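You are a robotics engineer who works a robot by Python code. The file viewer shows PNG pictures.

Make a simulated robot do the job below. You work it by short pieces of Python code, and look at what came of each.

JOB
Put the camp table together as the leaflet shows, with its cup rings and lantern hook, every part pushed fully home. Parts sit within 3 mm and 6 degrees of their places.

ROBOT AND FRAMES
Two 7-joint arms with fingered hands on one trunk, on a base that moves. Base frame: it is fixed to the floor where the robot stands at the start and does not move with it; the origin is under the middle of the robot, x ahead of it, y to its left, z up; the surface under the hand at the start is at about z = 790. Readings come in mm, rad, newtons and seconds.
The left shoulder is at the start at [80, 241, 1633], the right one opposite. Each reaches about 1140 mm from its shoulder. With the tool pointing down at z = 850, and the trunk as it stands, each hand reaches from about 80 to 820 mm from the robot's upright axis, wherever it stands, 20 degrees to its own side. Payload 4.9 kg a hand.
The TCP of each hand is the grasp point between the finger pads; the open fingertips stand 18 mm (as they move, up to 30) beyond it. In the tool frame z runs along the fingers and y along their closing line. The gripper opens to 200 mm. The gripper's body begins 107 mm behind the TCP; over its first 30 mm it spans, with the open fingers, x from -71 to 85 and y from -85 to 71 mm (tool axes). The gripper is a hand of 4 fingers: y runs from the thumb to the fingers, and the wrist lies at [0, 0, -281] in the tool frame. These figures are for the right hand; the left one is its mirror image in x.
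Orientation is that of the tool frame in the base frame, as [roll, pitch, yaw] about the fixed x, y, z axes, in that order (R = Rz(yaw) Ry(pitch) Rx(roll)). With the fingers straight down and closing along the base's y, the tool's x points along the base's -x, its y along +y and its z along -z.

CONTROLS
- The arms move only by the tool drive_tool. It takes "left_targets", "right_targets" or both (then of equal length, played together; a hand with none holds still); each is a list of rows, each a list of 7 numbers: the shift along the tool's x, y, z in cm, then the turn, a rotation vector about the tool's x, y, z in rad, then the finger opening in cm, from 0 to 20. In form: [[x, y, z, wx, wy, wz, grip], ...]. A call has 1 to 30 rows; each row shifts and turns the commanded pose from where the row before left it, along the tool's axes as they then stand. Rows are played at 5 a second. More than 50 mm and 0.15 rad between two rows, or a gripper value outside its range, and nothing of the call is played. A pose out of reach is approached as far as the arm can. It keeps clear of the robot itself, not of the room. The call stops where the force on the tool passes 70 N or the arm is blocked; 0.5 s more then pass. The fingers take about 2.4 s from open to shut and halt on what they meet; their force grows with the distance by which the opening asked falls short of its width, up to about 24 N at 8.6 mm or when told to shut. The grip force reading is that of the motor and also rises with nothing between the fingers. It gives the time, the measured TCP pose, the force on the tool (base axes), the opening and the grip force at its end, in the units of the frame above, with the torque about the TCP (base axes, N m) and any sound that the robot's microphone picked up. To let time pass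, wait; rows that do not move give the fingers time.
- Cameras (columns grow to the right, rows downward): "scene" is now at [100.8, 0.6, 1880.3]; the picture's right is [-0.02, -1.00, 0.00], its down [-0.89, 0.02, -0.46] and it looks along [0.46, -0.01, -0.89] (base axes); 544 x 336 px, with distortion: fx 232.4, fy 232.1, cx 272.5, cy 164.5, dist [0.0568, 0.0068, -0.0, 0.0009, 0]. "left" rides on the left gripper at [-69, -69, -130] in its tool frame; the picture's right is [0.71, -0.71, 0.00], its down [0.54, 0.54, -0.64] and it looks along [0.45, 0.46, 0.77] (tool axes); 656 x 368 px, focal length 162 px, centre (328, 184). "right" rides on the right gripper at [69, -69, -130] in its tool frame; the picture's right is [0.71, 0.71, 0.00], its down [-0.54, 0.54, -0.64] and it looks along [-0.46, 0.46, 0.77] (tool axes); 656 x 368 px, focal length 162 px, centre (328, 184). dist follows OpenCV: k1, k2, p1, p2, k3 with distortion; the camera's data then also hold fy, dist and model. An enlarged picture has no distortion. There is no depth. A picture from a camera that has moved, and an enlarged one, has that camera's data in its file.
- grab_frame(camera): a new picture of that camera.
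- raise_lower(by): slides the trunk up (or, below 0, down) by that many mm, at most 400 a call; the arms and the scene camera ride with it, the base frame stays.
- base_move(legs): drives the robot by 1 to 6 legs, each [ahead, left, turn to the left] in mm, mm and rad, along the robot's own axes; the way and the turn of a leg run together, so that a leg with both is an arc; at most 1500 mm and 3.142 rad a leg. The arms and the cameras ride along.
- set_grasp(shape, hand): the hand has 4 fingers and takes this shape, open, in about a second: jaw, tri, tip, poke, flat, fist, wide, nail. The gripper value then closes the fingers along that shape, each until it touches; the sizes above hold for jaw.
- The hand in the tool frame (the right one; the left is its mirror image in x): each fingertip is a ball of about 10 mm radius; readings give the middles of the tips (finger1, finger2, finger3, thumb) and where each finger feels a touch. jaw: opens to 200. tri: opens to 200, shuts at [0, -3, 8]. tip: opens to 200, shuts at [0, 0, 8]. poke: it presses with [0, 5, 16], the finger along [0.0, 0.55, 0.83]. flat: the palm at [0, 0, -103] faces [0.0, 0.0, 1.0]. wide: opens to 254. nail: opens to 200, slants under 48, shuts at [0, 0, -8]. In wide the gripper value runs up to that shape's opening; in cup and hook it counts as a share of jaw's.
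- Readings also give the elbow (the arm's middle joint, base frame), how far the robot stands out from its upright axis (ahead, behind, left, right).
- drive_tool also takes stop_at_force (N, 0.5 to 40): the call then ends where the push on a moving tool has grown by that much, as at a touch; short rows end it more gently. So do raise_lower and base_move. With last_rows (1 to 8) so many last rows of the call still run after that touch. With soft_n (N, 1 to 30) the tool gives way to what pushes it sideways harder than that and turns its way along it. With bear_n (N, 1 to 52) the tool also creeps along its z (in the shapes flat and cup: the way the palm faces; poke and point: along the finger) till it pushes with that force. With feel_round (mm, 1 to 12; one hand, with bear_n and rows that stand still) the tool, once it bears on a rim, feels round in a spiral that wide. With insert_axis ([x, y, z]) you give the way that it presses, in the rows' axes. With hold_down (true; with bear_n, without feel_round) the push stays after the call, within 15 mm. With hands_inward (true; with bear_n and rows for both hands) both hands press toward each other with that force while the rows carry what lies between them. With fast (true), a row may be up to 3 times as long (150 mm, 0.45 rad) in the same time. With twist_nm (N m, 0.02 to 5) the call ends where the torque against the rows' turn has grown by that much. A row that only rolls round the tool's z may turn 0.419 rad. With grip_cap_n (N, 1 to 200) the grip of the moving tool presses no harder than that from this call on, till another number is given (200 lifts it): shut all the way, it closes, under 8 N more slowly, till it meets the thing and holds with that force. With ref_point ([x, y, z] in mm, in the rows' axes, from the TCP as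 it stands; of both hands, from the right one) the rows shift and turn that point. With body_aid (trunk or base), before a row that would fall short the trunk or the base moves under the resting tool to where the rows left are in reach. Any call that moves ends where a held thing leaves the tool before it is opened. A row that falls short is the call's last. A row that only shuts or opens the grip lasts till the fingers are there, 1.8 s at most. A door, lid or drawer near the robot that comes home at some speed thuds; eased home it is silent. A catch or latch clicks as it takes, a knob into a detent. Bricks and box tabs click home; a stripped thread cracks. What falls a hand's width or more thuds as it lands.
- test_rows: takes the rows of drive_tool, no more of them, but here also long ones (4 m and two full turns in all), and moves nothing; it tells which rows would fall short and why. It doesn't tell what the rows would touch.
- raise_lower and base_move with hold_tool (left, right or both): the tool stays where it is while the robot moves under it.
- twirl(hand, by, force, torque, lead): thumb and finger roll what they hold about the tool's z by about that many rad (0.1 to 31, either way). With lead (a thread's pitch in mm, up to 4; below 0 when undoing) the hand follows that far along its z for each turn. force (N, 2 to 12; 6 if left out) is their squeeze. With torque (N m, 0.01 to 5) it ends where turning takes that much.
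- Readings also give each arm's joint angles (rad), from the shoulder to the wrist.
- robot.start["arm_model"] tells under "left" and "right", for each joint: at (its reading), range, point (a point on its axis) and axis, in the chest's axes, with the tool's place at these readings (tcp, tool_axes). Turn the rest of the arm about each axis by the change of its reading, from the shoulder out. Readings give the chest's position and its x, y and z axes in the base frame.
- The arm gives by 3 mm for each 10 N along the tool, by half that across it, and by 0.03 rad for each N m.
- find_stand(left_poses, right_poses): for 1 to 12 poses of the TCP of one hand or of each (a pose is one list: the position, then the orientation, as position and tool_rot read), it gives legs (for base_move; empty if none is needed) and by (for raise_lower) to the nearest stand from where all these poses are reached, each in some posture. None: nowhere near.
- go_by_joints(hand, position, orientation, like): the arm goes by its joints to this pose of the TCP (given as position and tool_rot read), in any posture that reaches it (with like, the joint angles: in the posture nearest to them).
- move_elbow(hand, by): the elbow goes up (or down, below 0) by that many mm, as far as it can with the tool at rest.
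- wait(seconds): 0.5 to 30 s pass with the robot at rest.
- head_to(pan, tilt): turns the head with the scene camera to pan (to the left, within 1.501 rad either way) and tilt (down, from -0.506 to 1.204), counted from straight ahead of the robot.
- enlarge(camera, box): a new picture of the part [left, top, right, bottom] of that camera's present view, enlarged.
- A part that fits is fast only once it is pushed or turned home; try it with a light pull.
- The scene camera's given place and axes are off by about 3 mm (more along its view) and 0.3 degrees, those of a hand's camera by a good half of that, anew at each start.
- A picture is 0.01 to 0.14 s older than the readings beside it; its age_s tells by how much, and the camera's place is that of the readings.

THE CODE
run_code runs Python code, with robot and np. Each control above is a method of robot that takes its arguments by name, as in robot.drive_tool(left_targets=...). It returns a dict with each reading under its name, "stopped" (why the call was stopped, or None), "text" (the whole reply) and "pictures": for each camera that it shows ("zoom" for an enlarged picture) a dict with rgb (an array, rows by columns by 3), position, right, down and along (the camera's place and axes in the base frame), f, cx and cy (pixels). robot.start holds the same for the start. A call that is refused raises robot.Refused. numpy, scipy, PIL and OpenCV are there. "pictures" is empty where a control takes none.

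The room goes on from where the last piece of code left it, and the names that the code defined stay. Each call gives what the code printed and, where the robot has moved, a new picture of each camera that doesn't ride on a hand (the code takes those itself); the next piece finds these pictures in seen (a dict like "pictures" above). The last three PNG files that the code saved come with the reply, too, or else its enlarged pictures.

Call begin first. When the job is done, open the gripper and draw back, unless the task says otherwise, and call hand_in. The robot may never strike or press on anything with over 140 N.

Request:
begin()

```text
The code runs in /workdir/runs/start0.
time: 0.0
left_position: [599.4, 465.7, 1042.4]
left_tool_rot: [-3.14, -0.002, -3.141]
left_ft_force: [0.2, -0.2, -0.4]
left_torque: [0.01, 0.03, 0.01]
left_gripper_width: 199.9
left_finger_force: 0.3
left_shape: jaw
left_fingertips: [[-109.5, -0.4, 8.0], [-0.4, 110.7, 8.5], [110.1, 0.1, 7.8], [-0.6, -109.2, 7.8]]
left_joint angles: [0.316, 0.278, 0.117, 1.665, -0.033, -1.937, 1.131]
left_elbow: [231.9, 296.1, 1213.2]
right_position: [626.5, -73.7, 1074.4]
right_tool_rot: [-3.14, -0.001, 3.141]
right_ft_force: [0.2, 0.6, 0.1]
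right_torque: [0.0, 0.03, 0.01]
right_gripper_width: 200.0
right_finger_force: 0.1
right_shape: jaw
right_fingertips: [[109.8, -0.5, 8.1], [0.5, 107.9, 7.8], [-109.2, -0.2, 7.9], [0.0, -110.4, 8.0]]
right_joint angles: [-0.218, 0.307, -0.101, 1.705, 0.033, -2.009, -1.243]
right_elbow: [246.9, -199.9, 1218.8]
trunk travel left (down, up): [-651.0, 189.0]
robot x, y, heading: [-4.0, -1.7, 0.001]
stands out: [745.0, 300.0, 587.0, 332.0]
chest position: [6.9, 0.9, 1632.7]
chest axes: [[1.0, 0.0, -0.0038], [0.0, 1.0, -0.0011], [0.0038, 0.0011, 1.0]]
head pan, tilt: [-0.023, 1.093]
at 0 s; pictures: scene
```

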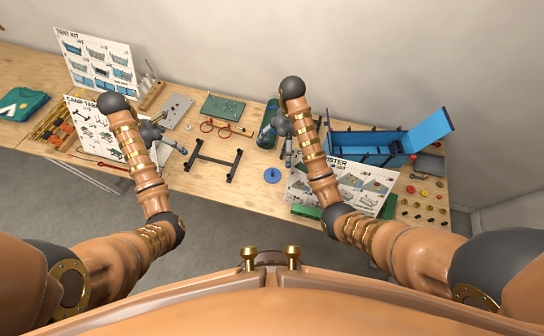

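```python
from PIL import Image
import json
print(robot.start.keys())
print(robot.start['arm_model'])
def save(p,name):
    Image.fromarray(np.asarray(p['rgb']).astype(np.uint8)).save(name)
r=robot.enlarge(camera='scene',box=[20,20,200,180]); save(r['pictures']['zoom'],'a.png'); print({k:v for k,v in r['pictures']['zoom'].items() if k!='rgb'}, r['pictures']['zoom']['rgb'].shape)
r=robot.enlarge(camera='scene',box=[150,80,310,200]); save(r['pictures']['zoom'],'b.png')
r=robot.enlarge(camera='scene',box=[270,90,470,240]); save(r['pictures']['zoom'],'c.png')
```

```text
dict_keys(['stopped', 'text', 'time', 'left_position', 'left_tool_rot', 'left_ft_force', 'left_torque', 'left_gripper_width', 'left_finger_force', 'left_shape', 'left_fingertips', 'left_joint angles', 'left_elbow', 'right_position', 'right_tool_rot', 'right_ft_force', 'right_torque', 'right_gripper_width', 'right_finger_force', 'right_shape', 'right_fingertips', 'right_joint angles', 'right_elbow', 'trunk travel left (down, up)', 'robot x, y, heading', 'stands out', 'chest position', 'chest axes', 'head pan, tilt', 'pictures', 'arm_model'])
{'left': {'at': [0.31625, 0.27768, 0.11606, 1.66487, -0.03299, -1.93784, 1.13097], 'range': [[-1.8675, 1.8675], [-1.15192, 2.16421], [-2.56563, 2.56563], [0.03491, 2.56563], [-2.86234, 2.86234], [-2.00713, 2.00713], [-3.00197, 3.00197]], 'point': [[73.3, 239.0, 111.0], [73.8, 239.1, 0.7], [109.2, 250.7, -128.2], [227.9, 294.6, -417.5], [353.5, 352.2, -407.8], [589.9, 463.6, -305.3], [590.3, 463.7, -375.3]], 'axis': [[-0.0038, -0.0011, 1.0], [0.3109, -0.9504, 0.0001], [-0.2642, -0.0863, 0.9606], [0.4146, -0.9094, 0.0324], [-0.8421, -0.397, -0.365], [0.4258, -0.9048, 0.0017], [-0.0066, -0.0013, 1.0]], 'slides': [False, False, False, False, False, False, False], 'tcp': [591.7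, 463.9, -586.0], 'tool_axes': [[-1.0, 0.0001, -0.0066], [0.0001, 1.0, 0.0013], [0.0066, 0.0013, -1.0]]}, 'right': {'at': [-0.21764, 0.3077, -0.10088, 1.70484, 0.03281, -2.00835, -1.24267], 'range': [[-1.8675, 1.8675], [-1.15192, 2.16421], [-2.56563, 2.56563], [0.03491, 2.56563], [-2.86234, 2.86234], [-2.00713, 2.00713], [-3.00197, 3.00197]], 'point': [[73.3, -242.9, 110.5], [73.8, -242.7, 0.2], [113.9, -233.8, -127.5], [245.0, -200.5, -412.8], [375.2, -157.6, -393.5], [615.2, -75.9, -272.9], [615.6, -75.8, -342.9]], 'axis': [[0.0038, 0.0011, -1.0], [0.216, -0.9764, -0.0002], [0.2994, 0.0665, -0.9518], [0.3084, -0.9508, 0.0306], [0.8548, 0.2911, 0.4296], [0.322, -0.9468, 0.001], [0.0066, 0.0012, -1.0]], 'slides': [False, False, False, False, False, False, False], 'tcp': [617.0, -75.6, -553.6], 'tool_axes': [[-1.0, 0.0003, -0.0066], [0.0003, 1.0, 0.0012], [0.0066, 0.0012, -1.0]]}}
{'position': array([1.0080e+02, 6.0000e-01, 1.8803e+03]), 'right': array([-0.0232, -0.9997,  0.0012]), 'down': array([-0.8889,  0.0201, -0.4576]), 'along': array([ 0.4574, -0.0117, -0.8892]), 'f': 494.7, 'cx': 585.6, 'cy': 299.8, 'age_s': 0.066} (333, 544, 3)
at 0 s; pictures: a.png, b.png, c.png
```

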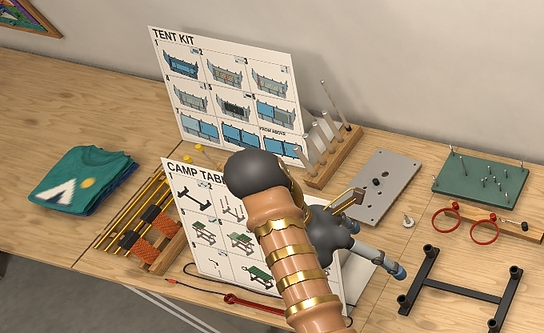

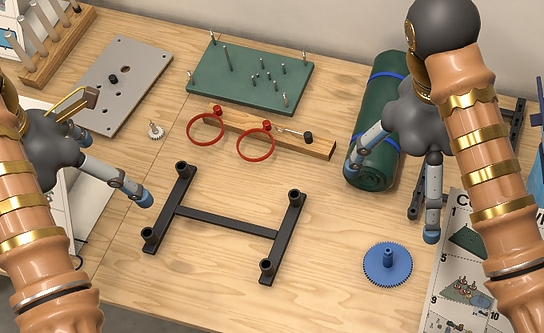

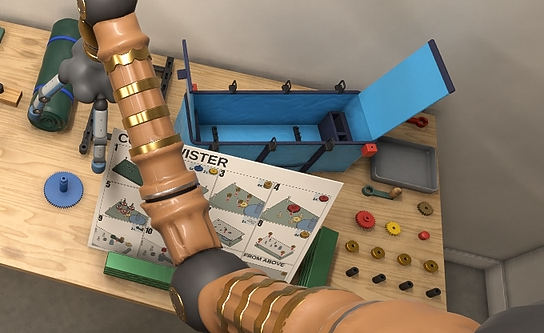

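```python
r=robot.grab_frame(camera='left'); save(r['pictures']['left'],'a.png'); print({k:v for k,v in r['pictures']['left'].items() if k!='rgb'})
r=robot.grab_frame(camera='right'); save(r['pictures']['right'],'b.png')
print(r['text'])
print(r.keys())
```

```text
{'position': array([ 670.2,  396.8, 1169.5]), 'right': array([-0.7078, -0.7064,  0.0016]), 'down': array([-0.5398,  0.5423,  0.6438]), 'along': array([-0.4557,  0.4549, -0.7652]), 'f': 161.5, 'cx': 328.0, 'cy': 184.0, 'age_s': 0.088}
taken
dict_keys(['stopped', 'text', 'taken', 'pictures'])
at 0 s; pictures: a.png, b.png
```

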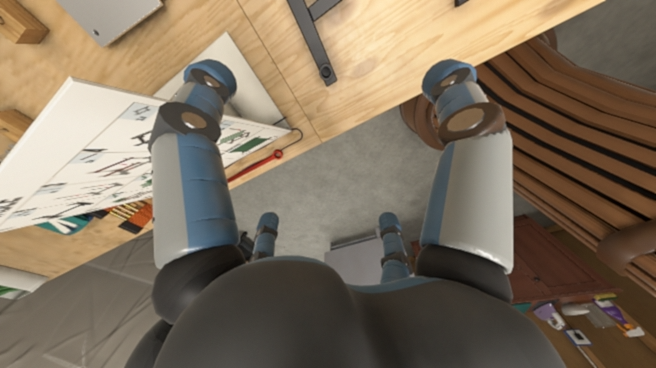

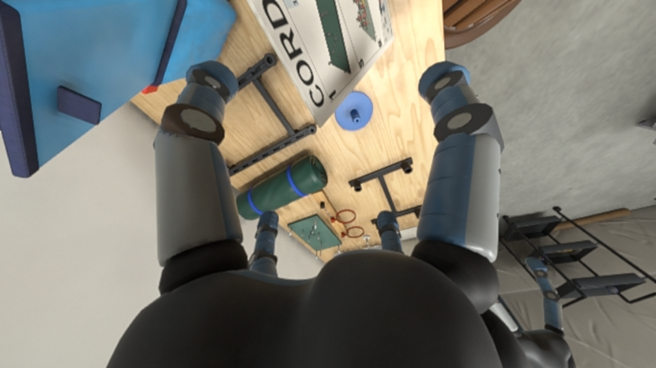

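```python
from scipy.spatial.transform import Rotation as Rot
import cv2, time
S=dict(robot.start)
def upd(r):
    for k,v in r.items():
        if k not in('pictures','text'): S[k]=v
    return r
def P(h): return np.array(S[h+'_position'],float)
def RM(h): return Rot.from_euler('xyz',S[h+'_tool_rot']).as_matrix()
GR={'left':20.0,'right':20.0}
def mkrows(p0,R0,p1,R1,g0,g1,step=40,astep=0.12,nmin=1):
    rv=Rot.from_matrix(R0.T@R1).as_rotvec()
    n=int(max(nmin,np.ceil(np.linalg.norm(p1-p0)/step),np.ceil(np.linalg.norm(rv)/astep)))
    rows=[];R=R0.copy();dR=Rot.from_rotvec(rv/n).as_matrix()
    for i in range(n):
        d=R.T@((p1-p0)/n)/10
        rows.append([*map(float,d),*map(float,rv/n),float(g0+(g1-g0)*(i+1)/n)])
        R=R@dR
    return rows
def brief(h,r=None):
    print(h,'pos',np.round(P(h),1),'rot',np.round(S[h+'_tool_rot'],3),'F',S[h+'_ft_force'],'T',S[h+'_torque'],'w',S[h+'_gripper_width'],'gf',S[h+'_finger_force'],'stop',S.get('stopped'))
def drive(h,rows,**kw):
    r=upd(robot.drive_tool(**{h+'_targets':rows},**kw))
    GR[h]=rows[-1][6]
    return r
def move(h,p=None,R=None,g=None,step=40,astep=0.12,nmin=1,quiet=False,**kw):
    p0=P(h);R0=RM(h)
    p1=p0 if p is None else np.array(p,float); R1=R0 if R is None else R
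    g1=GR[h] if g is None else g
    rows=mkrows(p0,R0,p1,R1,g1,g1,step,astep,nmin)
    for i in range(0,len(rows),30):
        r=drive(h,rows[i:i+30],**kw)
        if r['stopped']: break
    if not quiet: brief(h)
    return r
def Rdown(yaw=0):
    # tool pointing down, yaw about base z (0: tool y along +y)
    return Rot.from_euler('z',yaw).as_matrix()@np.diag([-1.,1,-1])
def grab(cam,name=None):
    p=robot.grab_frame(camera=cam)['pictures'][cam]
    if name: save(p,name)
    return p
def zoom(cam,box,name=None):
    p=robot.enlarge(camera=cam,box=[int(b) for b in box])['pictures']['zoom']
    if name: save(p,name)
    return p
print({k:v for k,v in robot.start['pictures']['scene'].items() if k!='rgb'})
r=move('left',P('left')+[0,0,150]); print(r['text'])
r=move('left',[450,150,1200])
```

```text
{'position': array([1.0080e+02, 6.0000e-01, 1.8803e+03]), 'right': array([-0.0232, -0.9997,  0.0012]), 'down': array([-0.8889,  0.0201, -0.4576]), 'along': array([ 0.4574, -0.0117, -0.8892]), 'f': 232.4, 'cx': 272.5, 'cy': 164.5, 'fy': 232.1, 'dist': array([ 0.0568,  0.0068, -0.    ,  0.0009,  0.    ]), 'model': 'radial', 'age_s': 0.066}
left pos [ 598.5  464.1 1194.2] rot [-3.141e+00 -3.000e-03 -3.141e+00] F [0.7, 0.6, 0.0] T [0.02, 0.01, -0.03] w 199.9 gf 0.2 stop None
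time: 4.0
left_position: [598.5, 464.1, 1194.2]
left_tool_rot: [-3.141, -0.003, -3.141]
left_ft_force: [0.7, 0.6, 0.0]
left_torque: [0.02, 0.01, -0.03]
left_gripper_width: 199.9
left_finger_force: 0.2
left_shape: jaw
left_fingertips: [[-109.5, -0.4, 8.0], [-0.4, 110.7, 8.5], [110.1, 0.1, 7.8], [-0.6, -109.2, 7.8]]
left_joint angles: [-0.447, 0.775, 1.223, 1.862, -0.817, -2.018, 0.483]
left_elbow: [389.2, 136.1, 1323.2]
right_position: [626.7, -74.2, 1074.7]
right_tool_rot: [-3.14, -0.001, 3.141]
right_ft_force: [-0.6, -0.5, 0.3]
right_torque: [-0.03, -0.02, 0.03]
right_gripper_width: 200.0
right_finger_force: 0.0
right_shape: jaw
right_fingertips: [[109.8, -0.5, 8.1], [0.5, 107.9, 7.8], [-109.2, -0.2, 7.9], [0.0, -110.4, 8.0]]
right_joint angles: [-0.218, 0.307, -0.101, 1.705, 0.031, -2.009, -1.243]
right_elbow: [251.6, -197.5, 1221.2]
left joints allow a turn about the tool's z of: [3.491, -2.793]
trunk travel left (down, up): [-651.0, 189.0]
robot x, y, heading: [-4.0, -1.7, 0.001]
stands out: [746.0, 300.0, 584.0, 333.0]
chest position: [6.9, 1.2, 1633.1]
chest axes: [[1.0, -0.0001, -0.0044], [0.0001, 1.0, -0.0005], [0.0044, 0.0005, 1.0]]
head pan, tilt: [-0.023, 1.091]
left pos [ 449.8  151.8 1199.4] rot [ 3.141e+00 -2.000e-03  3.141e+00] F [0.1, 0.0, -0.2] T [-0.01, 0.0, 0.0] w 199.9 gf 0.1 stop None
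at 7 s; pictures: scene
```

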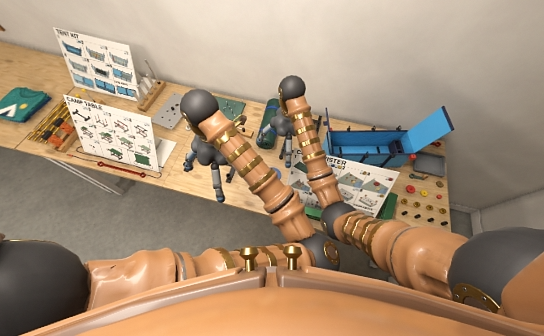

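```python
p=zoom('scene',[60,88,165,178],'a.png'); print(p['rgb'].shape)
p=zoom('scene',[62,95,122,145],'b.png')
p=zoom('scene',[100,115,160,172],'c.png')
```

```text
(333, 544, 3)
at 7 s; pictures: a.png, b.png, c.png
```

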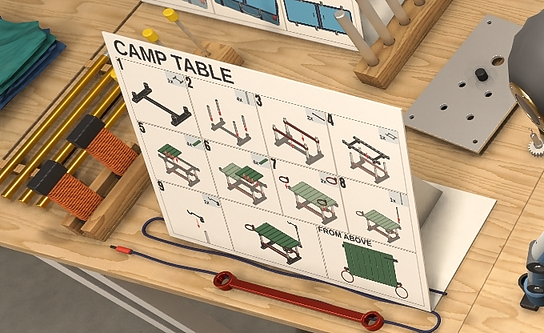

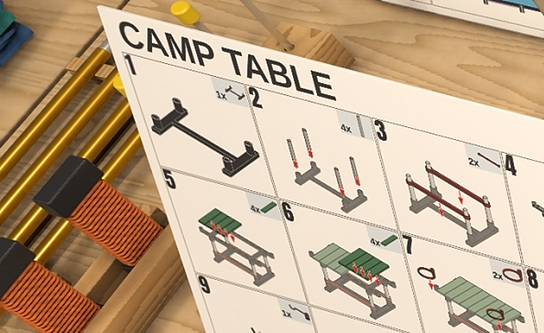

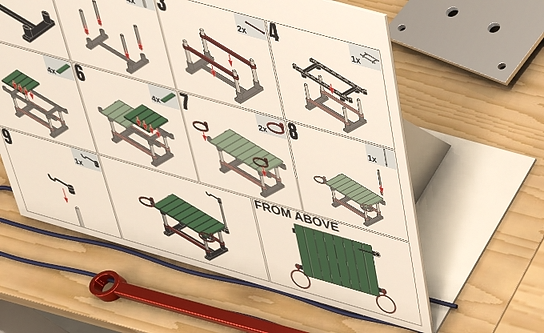

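```python
def ray(p,u,v):
    x=(u-p['cx'])/p['f']; y=(v-p['cy'])/p.get('fy',p['f'])
    if 'dist' in p and p['dist'] is not None:
        K=np.eye(3); x,y=cv2.undistortPoints(np.array([[[x,y]]],float),K,np.array(p['dist'],float))[0,0]
    d=np.array(p['right'])*x+np.array(p['down'])*y+np.array(p['along'])
    return np.array(p['position'],float),d/np.linalg.norm(d)
def unp(p,u,v,z=790):
    o,d=ray(p,u,v); return o+d*(z-o[2])/d[2]
def proj(p,X):
    X=np.atleast_2d(np.array(X,float))-np.array(p['position'])
    c=np.stack([X@p['right'],X@p['down'],X@p['along']],1)
    x=c[:,0]/c[:,2];y=c[:,1]/c[:,2]
    if 'dist' in p and p['dist'] is not None:
        k1,k2,p1,p2,k3=p['dist'];r2=x*x+y*y;f=1+k1*r2+k2*r2*r2+k3*r2**3
        x,y=x*f+2*p1*x*y+p2*(r2+2*x*x),y*f+p1*(r2+2*y*y)+2*p2*x*y
    return np.stack([x*p['f']+p['cx'],y*p.get('fy',p['f'])+p['cy']],1).squeeze()
def tri(obs):
    A=np.zeros((3,3));b=np.zeros(3);rs=[]
    for p,u,v in obs:
        o,d=ray(p,u,v);M=np.eye(3)-np.outer(d,d);A+=M;b+=M@o;rs.append((o,M))
    X=np.linalg.solve(A,b)
    return X,[round(float(np.linalg.norm(M@(X-o))),2) for o,M in rs]
ps=seen['scene']
for n,uv in dict(edgeL=(0,145),edgeR=(450,240),backL=(0,42),backR=(440,150),base=(213,160),leafL=(75,152),leafR=(158,178),rack=(150,100),slats=(305,212)).items(): print(n,unp(ps,*uv).round())
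r=move('right',P('right')+[0,0,150])
r=move('right',[450,-450,1220])
r=move('left',[350,500,1250])
```

```text
edgeL [ 806. 1377.  790.]
edgeR [ 272. -781.  790.]
backL [1593. 1724.  790.]
backR [ 726. -901.  790.]
base [696. 300. 790.]
leafL [ 759. 1014.  790.]
leafR [598. 566. 790.]
rack [1116.  713.  790.]
slats [ 403. -164.  790.]
right pos [ 624.4  -76.3 1225.5] rot [-3.141e+00 -1.000e-03  3.139e+00] F [-1.3, 1.0, 0.7] T [0.02, 0.0, 0.03] w 200.0 gf 0.1 stop None
right pos [ 448.5 -449.8 1220.3] rot [ 3.139e+00 -3.000e-03  3.141e+00] F [0.0, 0.2, 0.0] T [0.05, -0.03, 0.04] w 200.0 gf 0.0 stop None
left pos [ 348.8  499.7 1249.8] rot [ 3.141e+00 -2.000e-03 -3.140e+00] F [-0.1, 0.0, -0.4] T [-0.03, -0.01, -0.01] w 199.9 gf 0.1 stop None
at 16 s; pictures: scene
```

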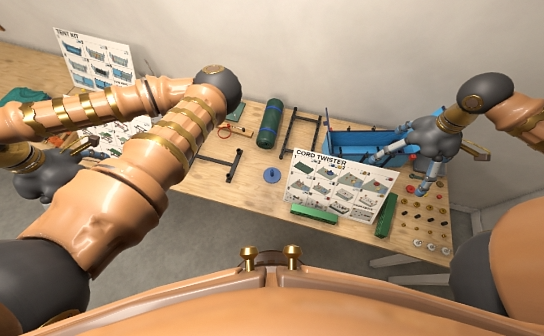

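```python
print(S['left_joint angles'],S['left_elbow'],S['right_joint angles'],S['right_elbow'])
p=zoom('scene',[240,90,350,190],'a.png')
p=zoom('scene',[275,170,405,245],'b.png')
p=zoom('scene',[360,140,470,260],'c.png')
```

```text
[-0.401, 1.258, 1.723, 2.414, -1.25, -1.705, -0.442] [485.2, 112.0, 1491.1] [1.634, 1.283, -1.758, 2.272, 1.23, -1.618, -0.911] [94.3, -671.7, 1499.3]
at 16 s; pictures: a.png, b.png, c.png
```

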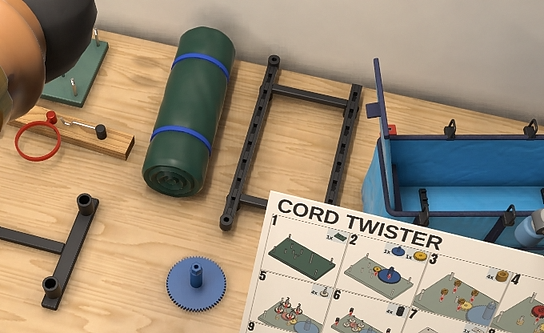

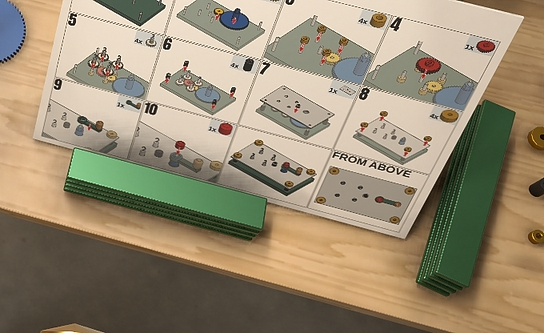

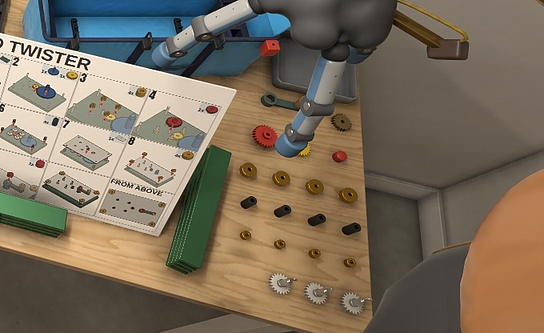

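```python
AM=robot.start['arm_model']
def chest():
    return np.array(S['chest position'],float),np.array(S['chest axes'],float).T
def fk_local(h,q):
    m=AM[h];R=np.eye(3);t=np.zeros(3);pts=[];axs=[]
    for i in range(7):
        a=np.array(m['axis'][i]);a=a/np.linalg.norm(a);p=np.array(m['point'][i])
        pts.append(R@p+t);axs.append(R@a)
        Ri=Rot.from_rotvec(a*(q[i]-m['at'][i])).as_matrix()
        t=R@(p-Ri@p)+t;R=R@Ri
    return R@np.array(m['tcp'])+t,R@np.array(m['tool_axes']).T,np.array(pts),np.array(axs)
def fk(h,q,ch=None):
    c,C=ch if ch is not None else chest()
    p,R,pts,ax=fk_local(h,q)
    return C@p+c,C@R,pts@C.T+c,ax@C.T
for h in('left','right'):
    p,R,pts,ax=fk(h,S[h+'_joint angles']);print(p.round(1),P(h),Rot.from_matrix(R.T@RM(h)).as_rotvec().round(3),pts[3].round(),S[h+'_elbow'])
def ik(h,p,R,q0,ch=None,iters=200,qpref=None):
    q=np.array(q0,float);rg=np.array(AM[h]['range']);lo=rg[:,0]+0.03;hi=rg[:,1]-0.03
    qp=np.array(q0 if qpref is None else qpref,float)
    for it in range(iters):
        pp,RR,pts,ax=fk(h,q,ch)
        e=np.r_[(np.array(p)-pp)/400,Rot.from_matrix(R@RR.T).as_rotvec()]
        J=np.vstack([np.cross(ax,pp-pts).T/400,ax.T])
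        Jp=J.T@np.linalg.inv(J@J.T+1e-3*np.eye(6))
        dq=Jp@e+(np.eye(7)-Jp@J)@(qp-q)*(0.1 if it<iters*0.6 else 0)
        dq*=min(1,0.3/ (np.abs(dq).max()+1e-9))
        q=np.clip(q+dq,lo,hi)
        if it>iters*0.6 and np.linalg.norm(e)<1e-4: break
    return q,np.linalg.norm(e[:3])*400,np.linalg.norm(e[3:]),pts
qL0=[0.9,0.5,-0.8,1.7,0.5,-1.7,1.2]
for tgt in ([350,500,1250],[300,650,1150],[250,700,1150]):
    q,e1,e2,pts=ik('left',tgt,Rdown(0),qL0);print(q.round(2),e1,e2,pts[3].round())
```

```text
[ 345.1  498.3 1252.2] [ 348.8  499.7 1249.8] [0.001 0.003 0.001] [ 486.  110. 1490.] [485.2, 112.0, 1491.1]
[ 445.3 -451.1 1222.8] [ 449.  -449.2 1221.4] [-0.     0.005 -0.002] [  94. -673. 1497.] [94.3, -671.7, 1499.3]
[ 1.84  1.35 -1.76  2.4   1.28 -1.61  2.06] 34.91682597041272 0.09321998881852597 [   5.  666. 1524.]
[ 1.84  0.29 -0.91  2.09  0.3  -1.98  0.78] 84.47310197545433 0.27650334317933123 [  72.  392. 1212.]
[ 1.84  0.31 -0.76  2.02  0.28 -1.98  0.61] 77.56588095980071 0.258037980978063 [  64.  405. 1217.]
at 16 s; pictures: none, as the robot has not moved
```

```python
r=upd(robot.raise_lower(by=170,hold_tool='both')); print(r['stopped'],S['chest position'],S['left_joint angles'],S['left_elbow'],S['right_joint angles'])
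for tgt in ([350,500,1250],[350,700,1230],[300,700,1200]):
    q,e1,e2,pts=ik('left',tgt,Rdown(0),qL0);print(q.round(2),e1,e2,pts[3].round())
```

```text
None [5.8, -3.2, 1802.2] [-0.445, 1.119, 2.065, 2.213, -0.918, -1.491, -0.34] [450.5, 101.4, 1588.9] [1.644, 1.124, -2.04, 2.058, 0.951, -1.412, -0.997]
[ 1.2  -0.09 -0.4   2.2  -0.04 -1.98  0.75] 39.21788133131533 0.1398974112875057 [  93.  227. 1354.]
[ 1.56  0.27 -0.62  1.76  0.17 -1.98  0.69] 2.085762964890864 0.007431944066814994 [ 106.  390. 1382.]
[ 1.56  0.18 -0.49  1.78  0.09 -1.94  0.53] 0.00020784676491571446 4.1720230527651396e-07 [ 101.  353. 1370.]
at 19 s; pictures: scene
```

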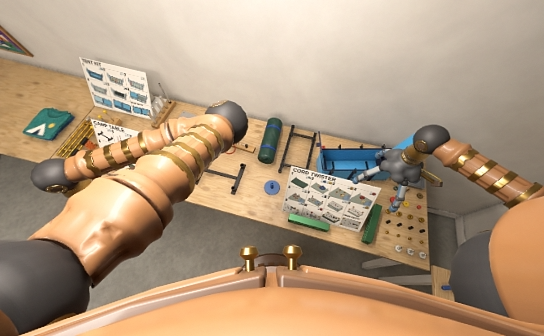

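```python
def eul(R): return [float(x) for x in Rot.from_matrix(R).as_euler('xyz')]
def gbj(h,p,R,like=None):
    kw={} if like is None else {'like':[float(x) for x in like]}
    r=upd(robot.go_by_joints(hand=h,position=[float(x) for x in p],orientation=eul(R),**kw)); brief(h); print(S[h+'_joint angles'],S[h+'_elbow']); return r
q,e1,e2,pts=ik('left',[280,700,1200],Rdown(0),[1.6,0.5,-0.9,1.8,0.4,-1.8,0.6]);print(q.round(2),e1,e2,pts[3].round())
try: r=gbj('left',[280,700,1200],Rdown(0),q)
except robot.Refused as e: print(e)
```

```text
[ 1.84  0.19 -0.77  1.8   0.14 -1.94  0.55] 0.022557669270760947 4.472319299298394e-05 [  77.  355. 1370.]
left pos [ 279.7  700.1 1199.7] rot [-3.141e+00  2.000e-03  3.137e+00] F [-0.2, -0.4, -0.9] T [-0.01, 0.03, 0.01] w 199.9 gf 0.1 stop None
[1.721, 0.164, -0.621, 1.817, 0.105, -1.948, 0.499] [89.1, 349.8, 1366.4]
at 29 s; pictures: scene
```

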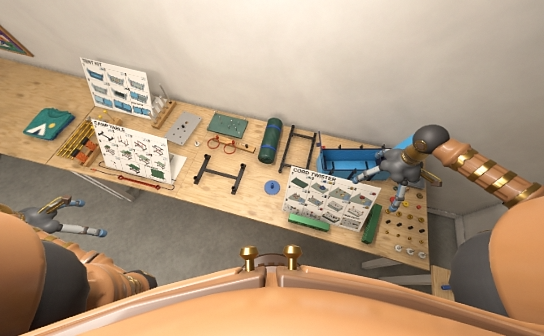

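```python
q,e1,e2,pts=ik('right',[260,-640,1200],Rdown(0),[-1.7,0.16,0.6,1.8,-0.1,-1.9,-0.5]);print(q.round(2),e1,e2,pts[3].round())
r=move('right',[260,-600,1220]); print(S['right_joint angles'],S['right_elbow'])
A={}
A['s1']=zoom('scene',[130,85,220,165],'a.png')
A['s2']=zoom('scene',[185,105,275,200],'b.png')
A['s3']=zoom('scene',[340,120,440,200],'c.png')
```

```text
[-0.76 -0.84  1.24  1.98  0.78 -1.61 -1.86] 0.00024045967292994681 8.644420520691592e-07 [-128. -493. 1493.]
right pos [ 262.2 -603.7 1218.6] rot [ 3.139e+00 -1.000e-03  3.141e+00] F [-0.2, -0.3, 0.2] T [0.03, 0.02, 0.01] w 200.0 gf 0.0 stop None
[1.854, 1.625, -2.429, 2.086, 1.108, -0.815, -1.176] [-19.6, -679.7, 1795.4]
at 31 s; pictures: scene, a.png, b.png, c.png
```

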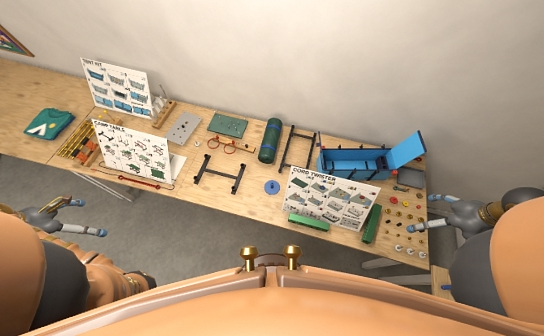

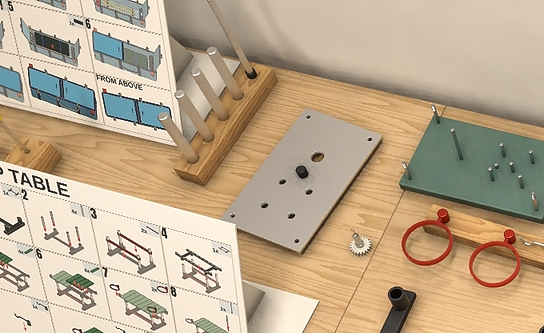

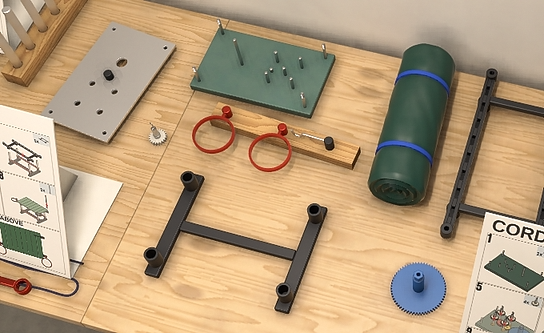

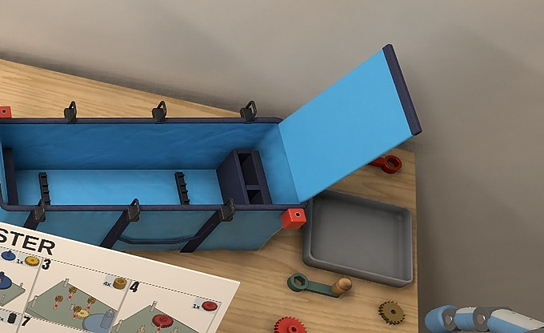

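```python
ims=[]
for pan,tilt in((1.3,0.8),(-1.3,0.8),(0,0.6)):
    r=upd(robot.head_to(pan=pan,tilt=tilt)); p=grab('scene'); ims.append(p)
save(ims[0],'a.png');save(ims[1],'b.png');save(ims[2],'c.png')
A['wide']=ims
print(S['stands out'])
```

```text
[401.0, 300.0, 820.0, 757.0]
at 37 s; pictures: scene, a.png, b.png, c.png
```

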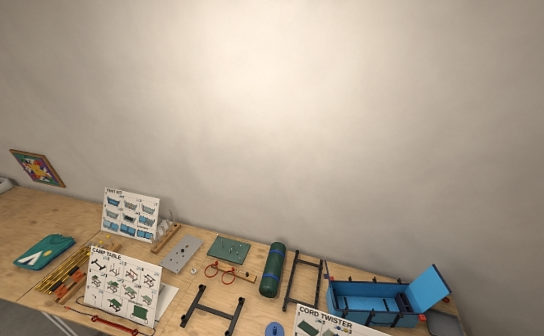

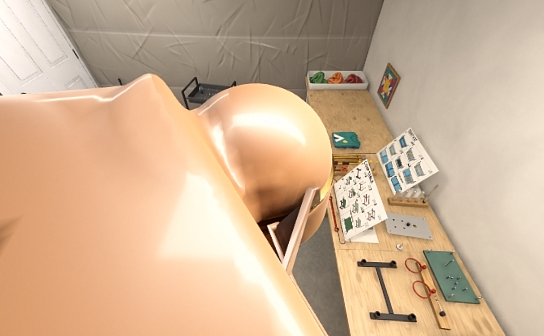

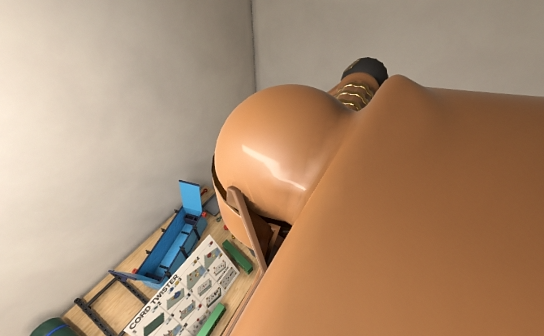

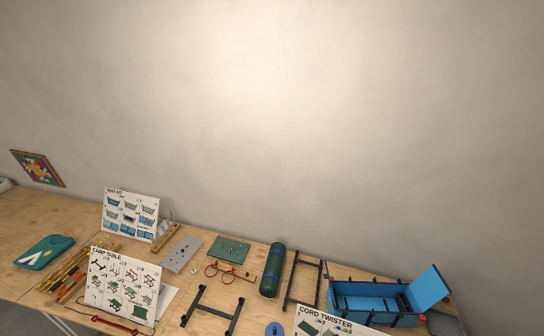

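```python
r=upd(robot.head_to(pan=0,tilt=1.1)); p=grab('scene'); A['top']=p
Image.fromarray(p['rgb']).resize((1632,1008),Image.LANCZOS).save('a.png')
print(p['position'])
pw=A['wide'][1]
print(ray(pw,254,10),ray(pw,254,80))
```

```text
[ 9.5600e+01 -1.5000e+00  2.0503e+03]
(array([  54. ,  -79.3, 2071.9]), array([ 0.32390754, -0.91947149, -0.22283646])) (array([  54. ,  -79.3, 2071.9]), array([ 0.31174876, -0.84336266, -0.4376667 ]))
at 39 s; pictures: scene, a.png
```

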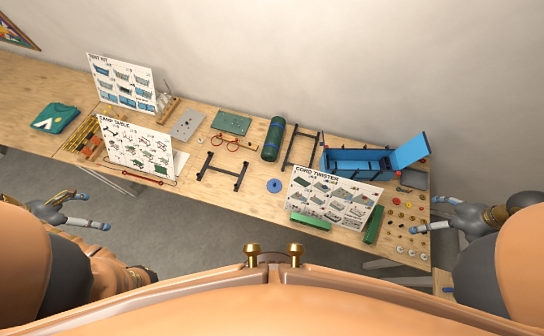

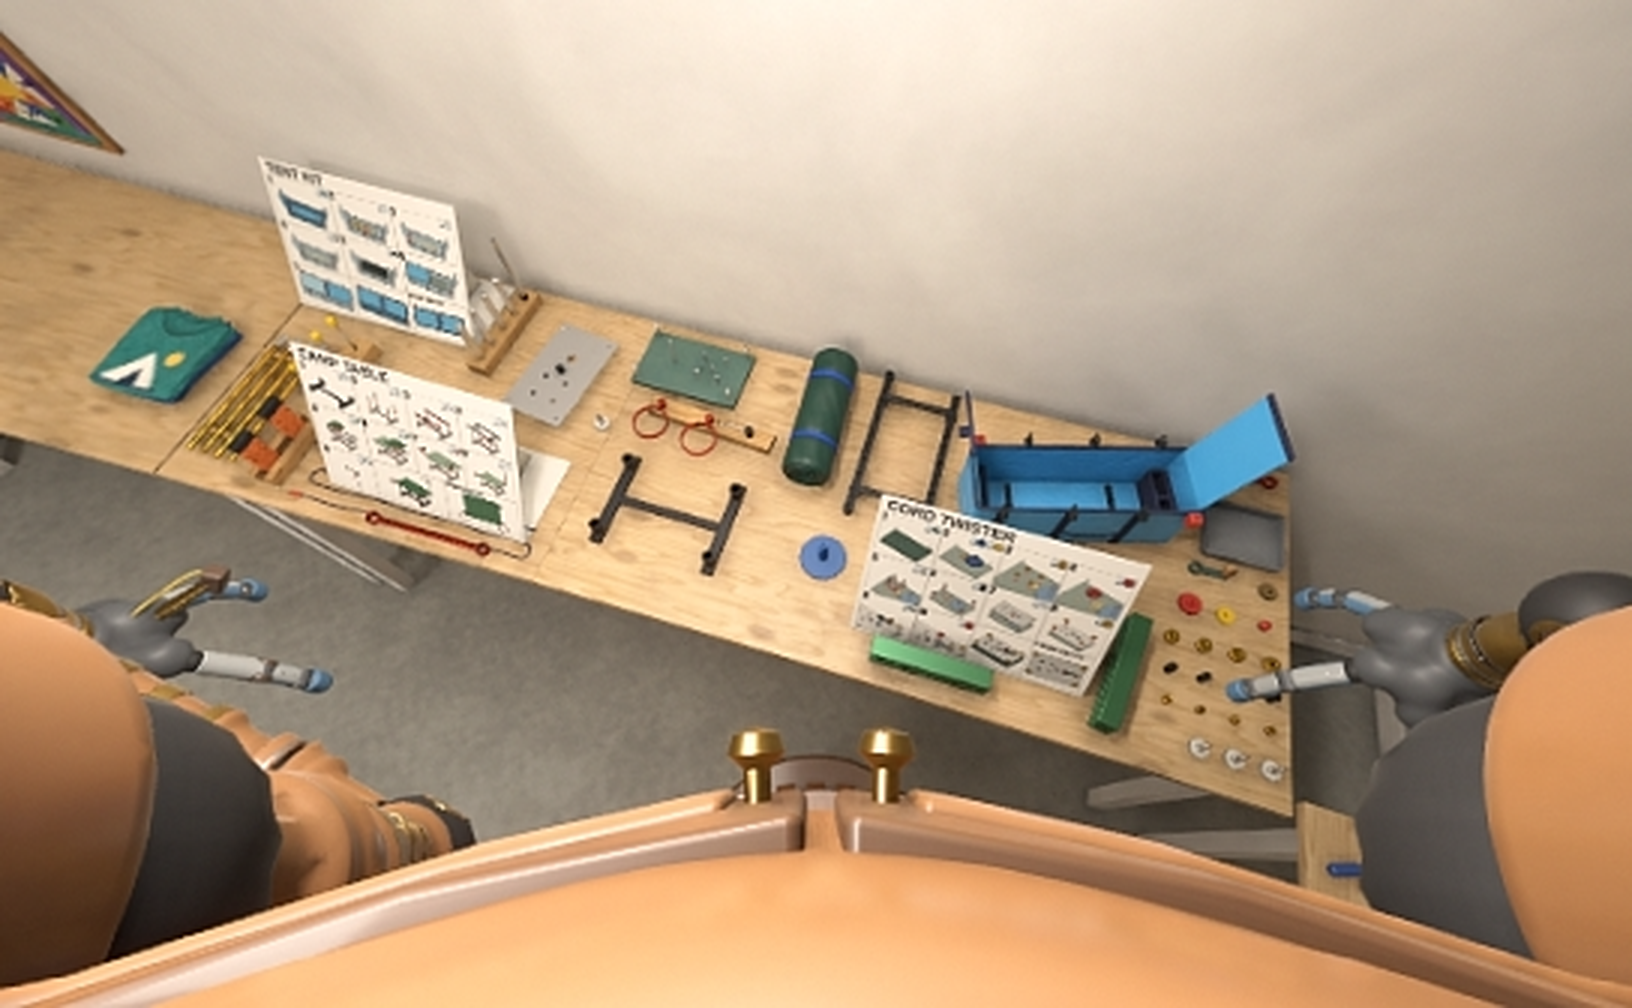

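```python
p=A['top']
def U3(u,v,z=790): return unp(p,(u+.5)/3-.5,(v+.5)/3-.5,z)
pts=dict(f1=(158,472),f2=(540,575),f3=(1292,815),b1=(540,293),b2=(900,372),b3=(1290,460),t2=(1298,803))
W={k:U3(*v) for k,v in pts.items()}
for k in W: print(k,W[k].round())
d=W['f1']-W['f3'];th=np.arctan2(d[1],d[0])-np.pi/2;print(th)
d=W['b1']-W['b3'];print(np.arctan2(d[1],d[0])-np.pi/2)
```

```text
f1 [ 788. 1299.  790.]
f2 [566. 529. 790.]
f3 [ 164. -754.  790.]
b1 [1269.  653.  790.]
b2 [1044. -181.  790.]
b3 [ 816. -954.  790.]
t2 [ 182. -769.  790.]
-0.2950033213131975
-0.2747405867949493
at 39 s; pictures: none, as the robot has not moved
```

```python
TH=-0.29
RB=Rot.from_euler('z',TH).as_matrix()
def B2W(a,b=None,z=None):
    v=np.array(a,float) if b is None else np.array([a,b,z],float)
    return v@RB.T
def W2B(X): return np.array(X,float)@RB
def robB():
    x,y,h=S['robot x, y, heading']; v=W2B([x,y,0]); return v[0],v[1],h-TH
def goto(a,b,hd=0,**kw):
    x,y,h=S['robot x, y, heading']
    t=B2W(a,b,0)[:2]-[x,y]
    legs=[]
    dh=TH+hd-h
    if abs(dh)>0.02: legs.append([0,0,float(dh)]);h=h+dh
    c,s=np.cos(h),np.sin(h)
    v=np.array([c*t[0]+s*t[1],-s*t[0]+c*t[1]])
    n=int(np.ceil(np.linalg.norm(v)/1400))
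    for i in range(n): legs.append([float(v[0]/n),float(v[1]/n),0.])
    r=upd(robot.base_move(legs=legs,**kw));print('base',np.round(robB(),3),r['stopped']);return r
r=goto(-60,900)
r=upd(robot.head_to(pan=0,tilt=1.1))
p=grab('scene');A['top2']=p
```

```text
base [-5.07060e+01  9.01859e+02 -8.00000e-03] None
at 46 s; pictures: scene
```

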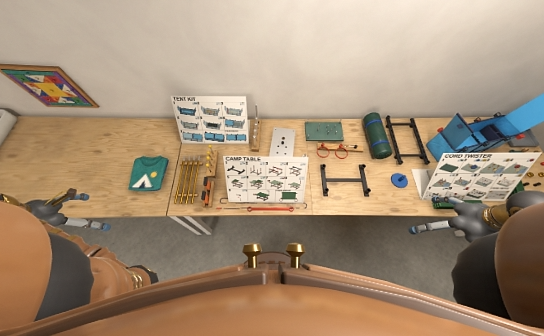

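```python
np.set_printoptions(suppress=True,linewidth=160)
p=zoom('scene',[220,152,312,212],'a.png');A['leaf']=p
def up(p,name,k=2):
    im=Image.fromarray(p['rgb']);im.resize((im.width*k,im.height*k),Image.LANCZOS).save(name)
up(p,'a.png',3)
p=zoom('scene',[230,95,320,160]);up(p,'b.png',2);A['rack']=p
```

```text
at 46 s; pictures: a.png, b.png
```

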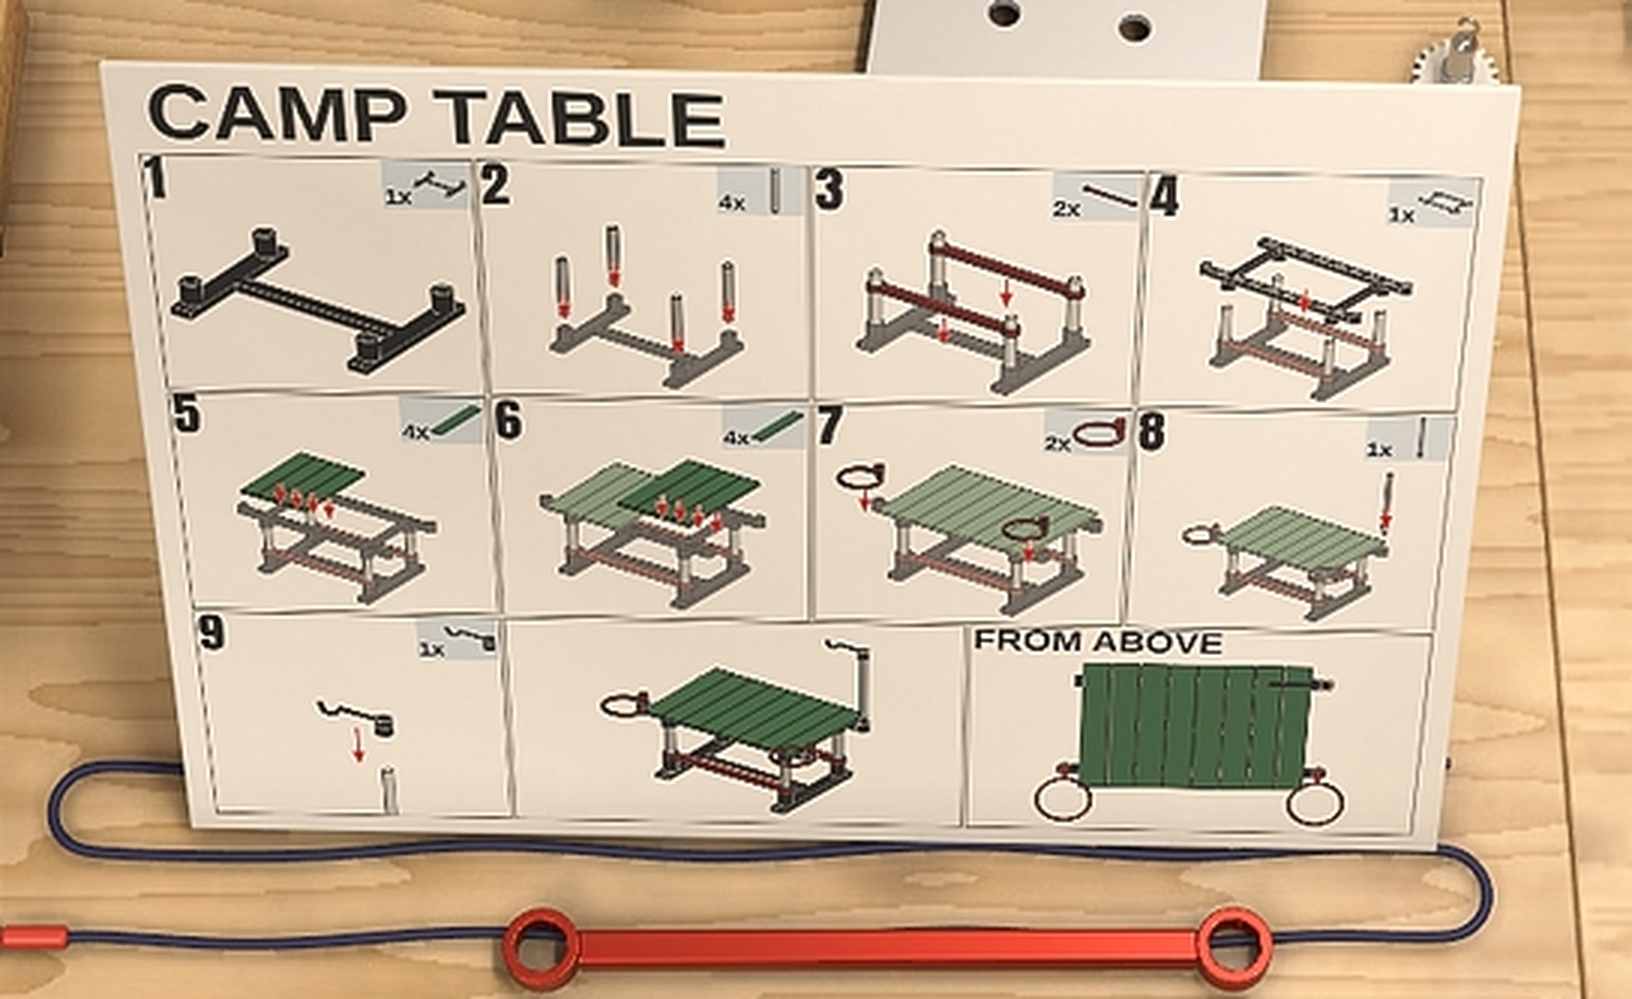

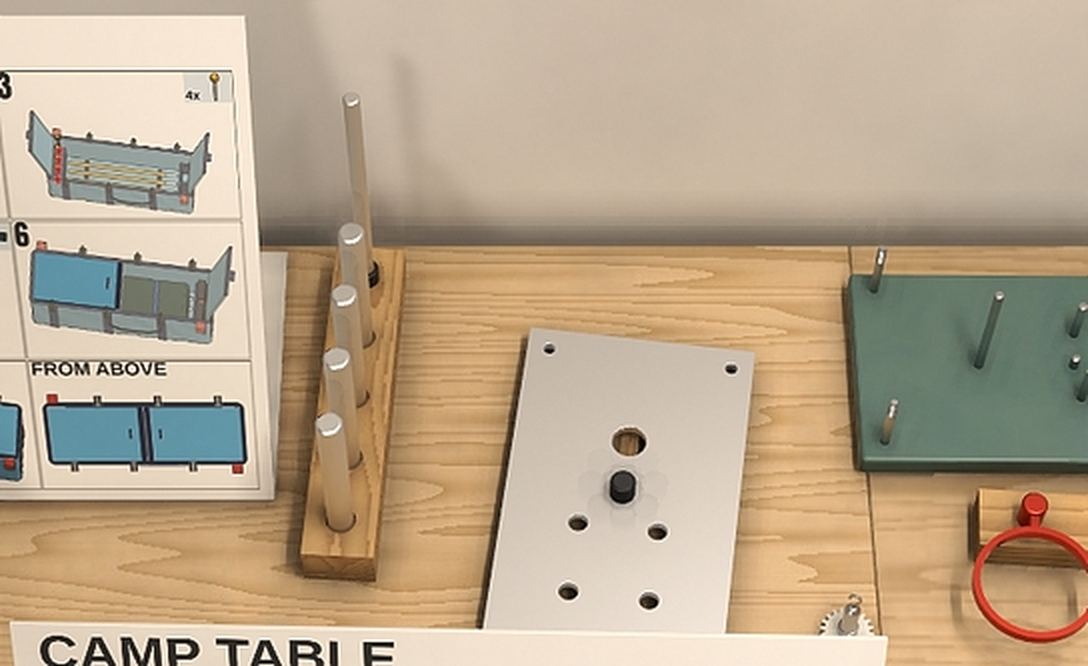

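```python
def o(p,u,v,k=1): return (p,(u+.5)/k-.5,(v+.5)/k-.5)
def T(*obs):
    X,res=tri(obs); return W2B(X).round(1),res
def UB(p,u,v,z=790,k=1): return W2B(unp(p,(u+.5)/k-.5,(v+.5)/k-.5,z)).round(1)
t=A['top'];l=A['leaf'];rk=A['rack']
print('leaf TL',T(o(t,289,341,3),o(l,101,62,3)))
print('leaf TR',T(o(t,512,405,3),o(l,1521,88,3)))
print('leaf BR',T(o(t,526,541,3),o(l,1438,848,3)))
print('leaf BL',UB(l,191,826,790,3))
print('rail L',T(o(t,373,517,3),o(l,541,942,3)))
print('rail R',T(o(t,482,548,3),o(l,1234,942,3)))
print('tent TR',T(o(t,454,206,3),o(rk,245,15,2)))
print('tent BR',UB(rk,274,498,790,2))
print('pole top',T(o(t,495,240,3),o(rk,351,99,2)))
s1=A['s1']
print('pole top',T(o(s1,214,52),o(rk,351,232,2)))
for a,b in(((163,116),(329,423)),((180,94),(337,358)),((196,73),(344,294)),((212,51),(351,232))): print('leg',T(o(s1,*a),o(rk,*b,2)))
print('rack FR bottom',UB(rk,376,580,790,2),'back edge',UB(rk,600,246,790,2))
```

```text
leaf TL (array([ 599. , 1135.1, 1059.5]), [0.64, 0.64])
leaf TR (array([ 591.4,  718.5, 1054.1]), [1.5, 1.5])
leaf BR (array([443. , 722.6, 796.6]), [2.26, 2.26])
leaf BL [ 453.1 1142.8  790. ]
rail L (array([ 408.3, 1021.6,  802.1]), [0.39, 0.39])
rail R (array([407.5, 792.8, 801.3]), [0.07, 0.07])
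tent TR (array([ 982.4, 1041.8, 1055.8]), [1.3, 1.3])
tent BR [ 835.7 1044.3  790. ]
pole top (array([983.8, 988. , 985.9]), [1.15, 1.15])
pole top (array([939.3, 991.1, 917.8]), [0.97, 0.97])
leg (array([801.5, 999.7, 922.9]), [0.19, 0.19])
leg (array([846.3, 996.4, 922.4]), [0.27, 0.27])
leg (array([890.6, 993.6, 922.3]), [1.0, 1.0])
leg (array([936.2, 990.7, 922.5]), [0.47, 0.47])
rack FR bottom [776.6 979.8 790. ] back edge [1029.1  837.9  790. ]
at 46 s; pictures: none, as the robot has not moved
```

```python
def RD(yaw_deg=0,tilt=None):
    # tool down, yaw in bench frame; tilt=(about a, about b) degrees, bench axes
    R=Rot.from_euler('z',np.radians(yaw_deg)).as_matrix()@np.diag([-1.,1,-1])
    if tilt is not None: R=Rot.from_rotvec(np.radians([tilt[0],tilt[1],0])).as_matrix()@R
    return RB@R
def PB(h): return W2B(P(h))
def brief(h,r=None):
    Rb=RB.T@RM(h)@np.diag([-1.,1,-1]); e=np.degrees(Rot.from_matrix(Rb).as_euler('zyx'))
    print(h,'B',np.round(PB(h),1),'yaw,tb,ta',e.round(2),'F',W2B(S[h+'_ft_force']).round(1),'T',W2B(S[h+'_torque']).round(2),'w',S[h+'_gripper_width'],'gf',S[h+'_finger_force'],'stop',S.get('stopped'))
def mv(h,pB=None,R=None,**kw): return move(h,None if pB is None else B2W(pB),R,**kw)
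QN={'right':[-0.9,0.5,0.9,1.7,-0.4,-1.7,-1.0],'left':[0.9,0.5,-0.9,1.7,0.4,-1.7,1.0]}
def plan(h,pB,R,q0=None,ch=None):
    q,e1,e2,pts=ik(h,B2W(pB),R,QN[h] if q0 is None else q0,ch)
    print('q',q.round(2),'err',round(e1,1),round(e2,3),'elbow',W2B(pts[3]).round(),'wrist',W2B(pts[5]).round()); return q
R=RD(-45,(0,-30))
q=plan('right',[330,900,1080],R)
q2=plan('right',[330,900,1080],R,[-0.2,0.3,-0.1,1.7,0,-1.8,-1.2])
print(S['right_joint angles'],PB('right'))
```

```text
q [-1.06 -0.35  0.06  1.91 -0.43 -1.29  0.28] err 0.0 0.0 elbow [ -33.  553. 1368.] wrist [ 190.  900. 1323.]
q [-0.24 -0.42 -0.47  1.91 -0.54 -1.13 -0.03] err 0.0 0.0 elbow [-128.  639. 1379.] wrist [ 190.  900. 1323.]
[1.852, 1.625, -2.429, 2.087, 1.107, -0.819, -1.175] [ 207.66298885  293.43437607 1218.5       ]
at 46 s; pictures: none, as the robot has not moved
```

```python
R=RD(-45,(0,-30))
q=plan('right',[330,480,1230],R,[-0.9,0.1,0.3,1.9,-0.4,-1.4,0])
r=gbj('right',B2W([330,480,1230]),R,q)
r=mv('right',[330,900,1090],R)
print(S['right_joint angles'],W2B(S['right_elbow']))
p=grab('right','a.png')
```

```text
q [-0.75 -0.95  0.73  2.35  0.43 -1.04 -0.49] err 0.0 0.0 elbow [-215.  399. 1517.] wrist [ 190.  480. 1473.]
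Traceback (most recent call last):
  File "code18", line 4, in <module>
    r=gbj('right',B2W([330,480,1230]),R,q)
  File "code9", line 5, in gbj
    r=upd(robot.go_by_joints(hand=h,position=[float(x) for x in p],orientation=eul(R),**kw)); brief(h); print(S[h+'_joint angles'],S[h+'_elbow']); return r
          ~~~~~~~~~~~~~~~~~~^^^^^^^^^^^^^^^^^^^^^^^^^^^^^^^^^^^^^^^^^^^^^^^^^^^^^^^^^^^^^^^
Refused: it found no way there; nothing moved
at 46 s; pictures: scene
```

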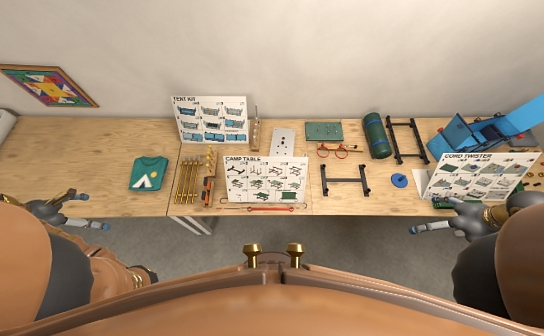

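```python
r=mv('right',[430,420,1200],RD(0))
print(S['right_joint angles'],W2B(S['right_elbow']))
r=upd(robot.move_elbow(hand='right',by=-400)); print(r['stopped'],S['right_joint angles'],W2B(S['right_elbow']))
```

```text
right B [ 430.1  420.8 1199.3] yaw,tb,ta [ 0.02 -0.06  0.09] F [-0.4 -0.4 -0.4] T [ 0.01 -0.01  0.01] w 200.0 gf 0.0 stop None
[1.4, 1.4, -2.213, 1.911, 1.143, -1.045, -0.892] [ 131.96263844  232.02340842 1702.        ]
None [1.716, 0.199, -1.328, 1.909, 0.211, -1.948, -1.89] [  49.04470303  554.99905144 1362.2       ]
at 52 s; pictures: scene
```

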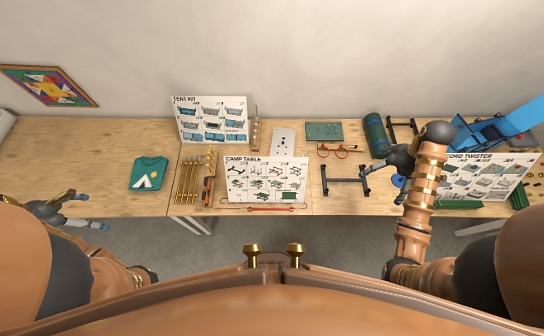

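```python
QN={'right':[0.6,0.4,-0.7,1.7,0.3,-1.7,-1.0],'left':[0.6,0.4,-0.7,1.7,0.3,-1.7,1.0]}
R=RD(-45,(0,-30))
r=mv('right',[400,700,1180],R)
r=mv('right',[350,930,1090],R)
print(S['right_joint angles'],W2B(S['right_elbow']))
p=grab('right','a.png');A['lf_r']=p
```

```text
right B [ 397.6  698.8 1179.7] yaw,tb,ta [-45.19 -30.01  -0.44] F [-0.7 -0.  -0.6] T [-0.03 -0.01 -0.01] w 200.0 gf 0.0 stop None
right B [ 370.9  823.4 1131.5] yaw,tb,ta [-45.19 -29.87  -0.03] F [-0.1  0.2  0.3] T [0.01 0.02 0.02] w 200.0 gf 0.1 stop None
[1.328, -1.154, -0.597, 2.105, -0.096, -0.787, -1.855] [ -44.0199842  1046.61497266 1590.2       ]
at 57 s; pictures: scene, a.png
```

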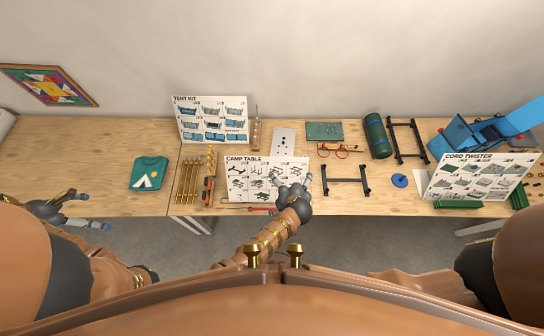

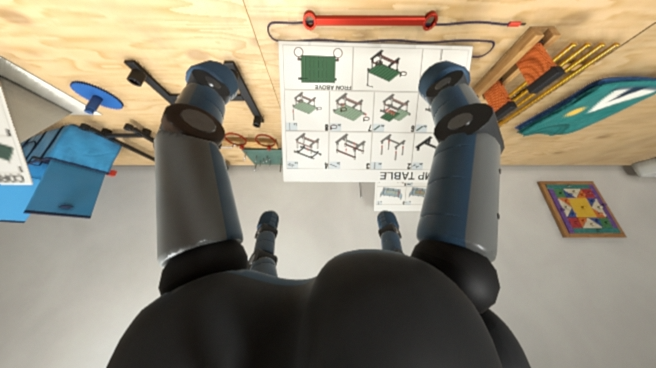

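```python
def upr(p,name,k=2):
    im=Image.fromarray(p['rgb'][::-1,::-1]);im.resize((im.width*k,im.height*k),Image.LANCZOS).save(name)
p=zoom('right',[290,40,420,100]);upr(p,'a.png');print(p['rgb'].shape,p['f'])
p=zoom('right',[285,88,425,166]);upr(p,'b.png')
p=zoom('right',[290,0,450,60]);upr(p,'c.png');A['rail_r']=p
```

```text
(368, 656, 3) 814.8
at 57 s; pictures: a.png, b.png, c.png
```

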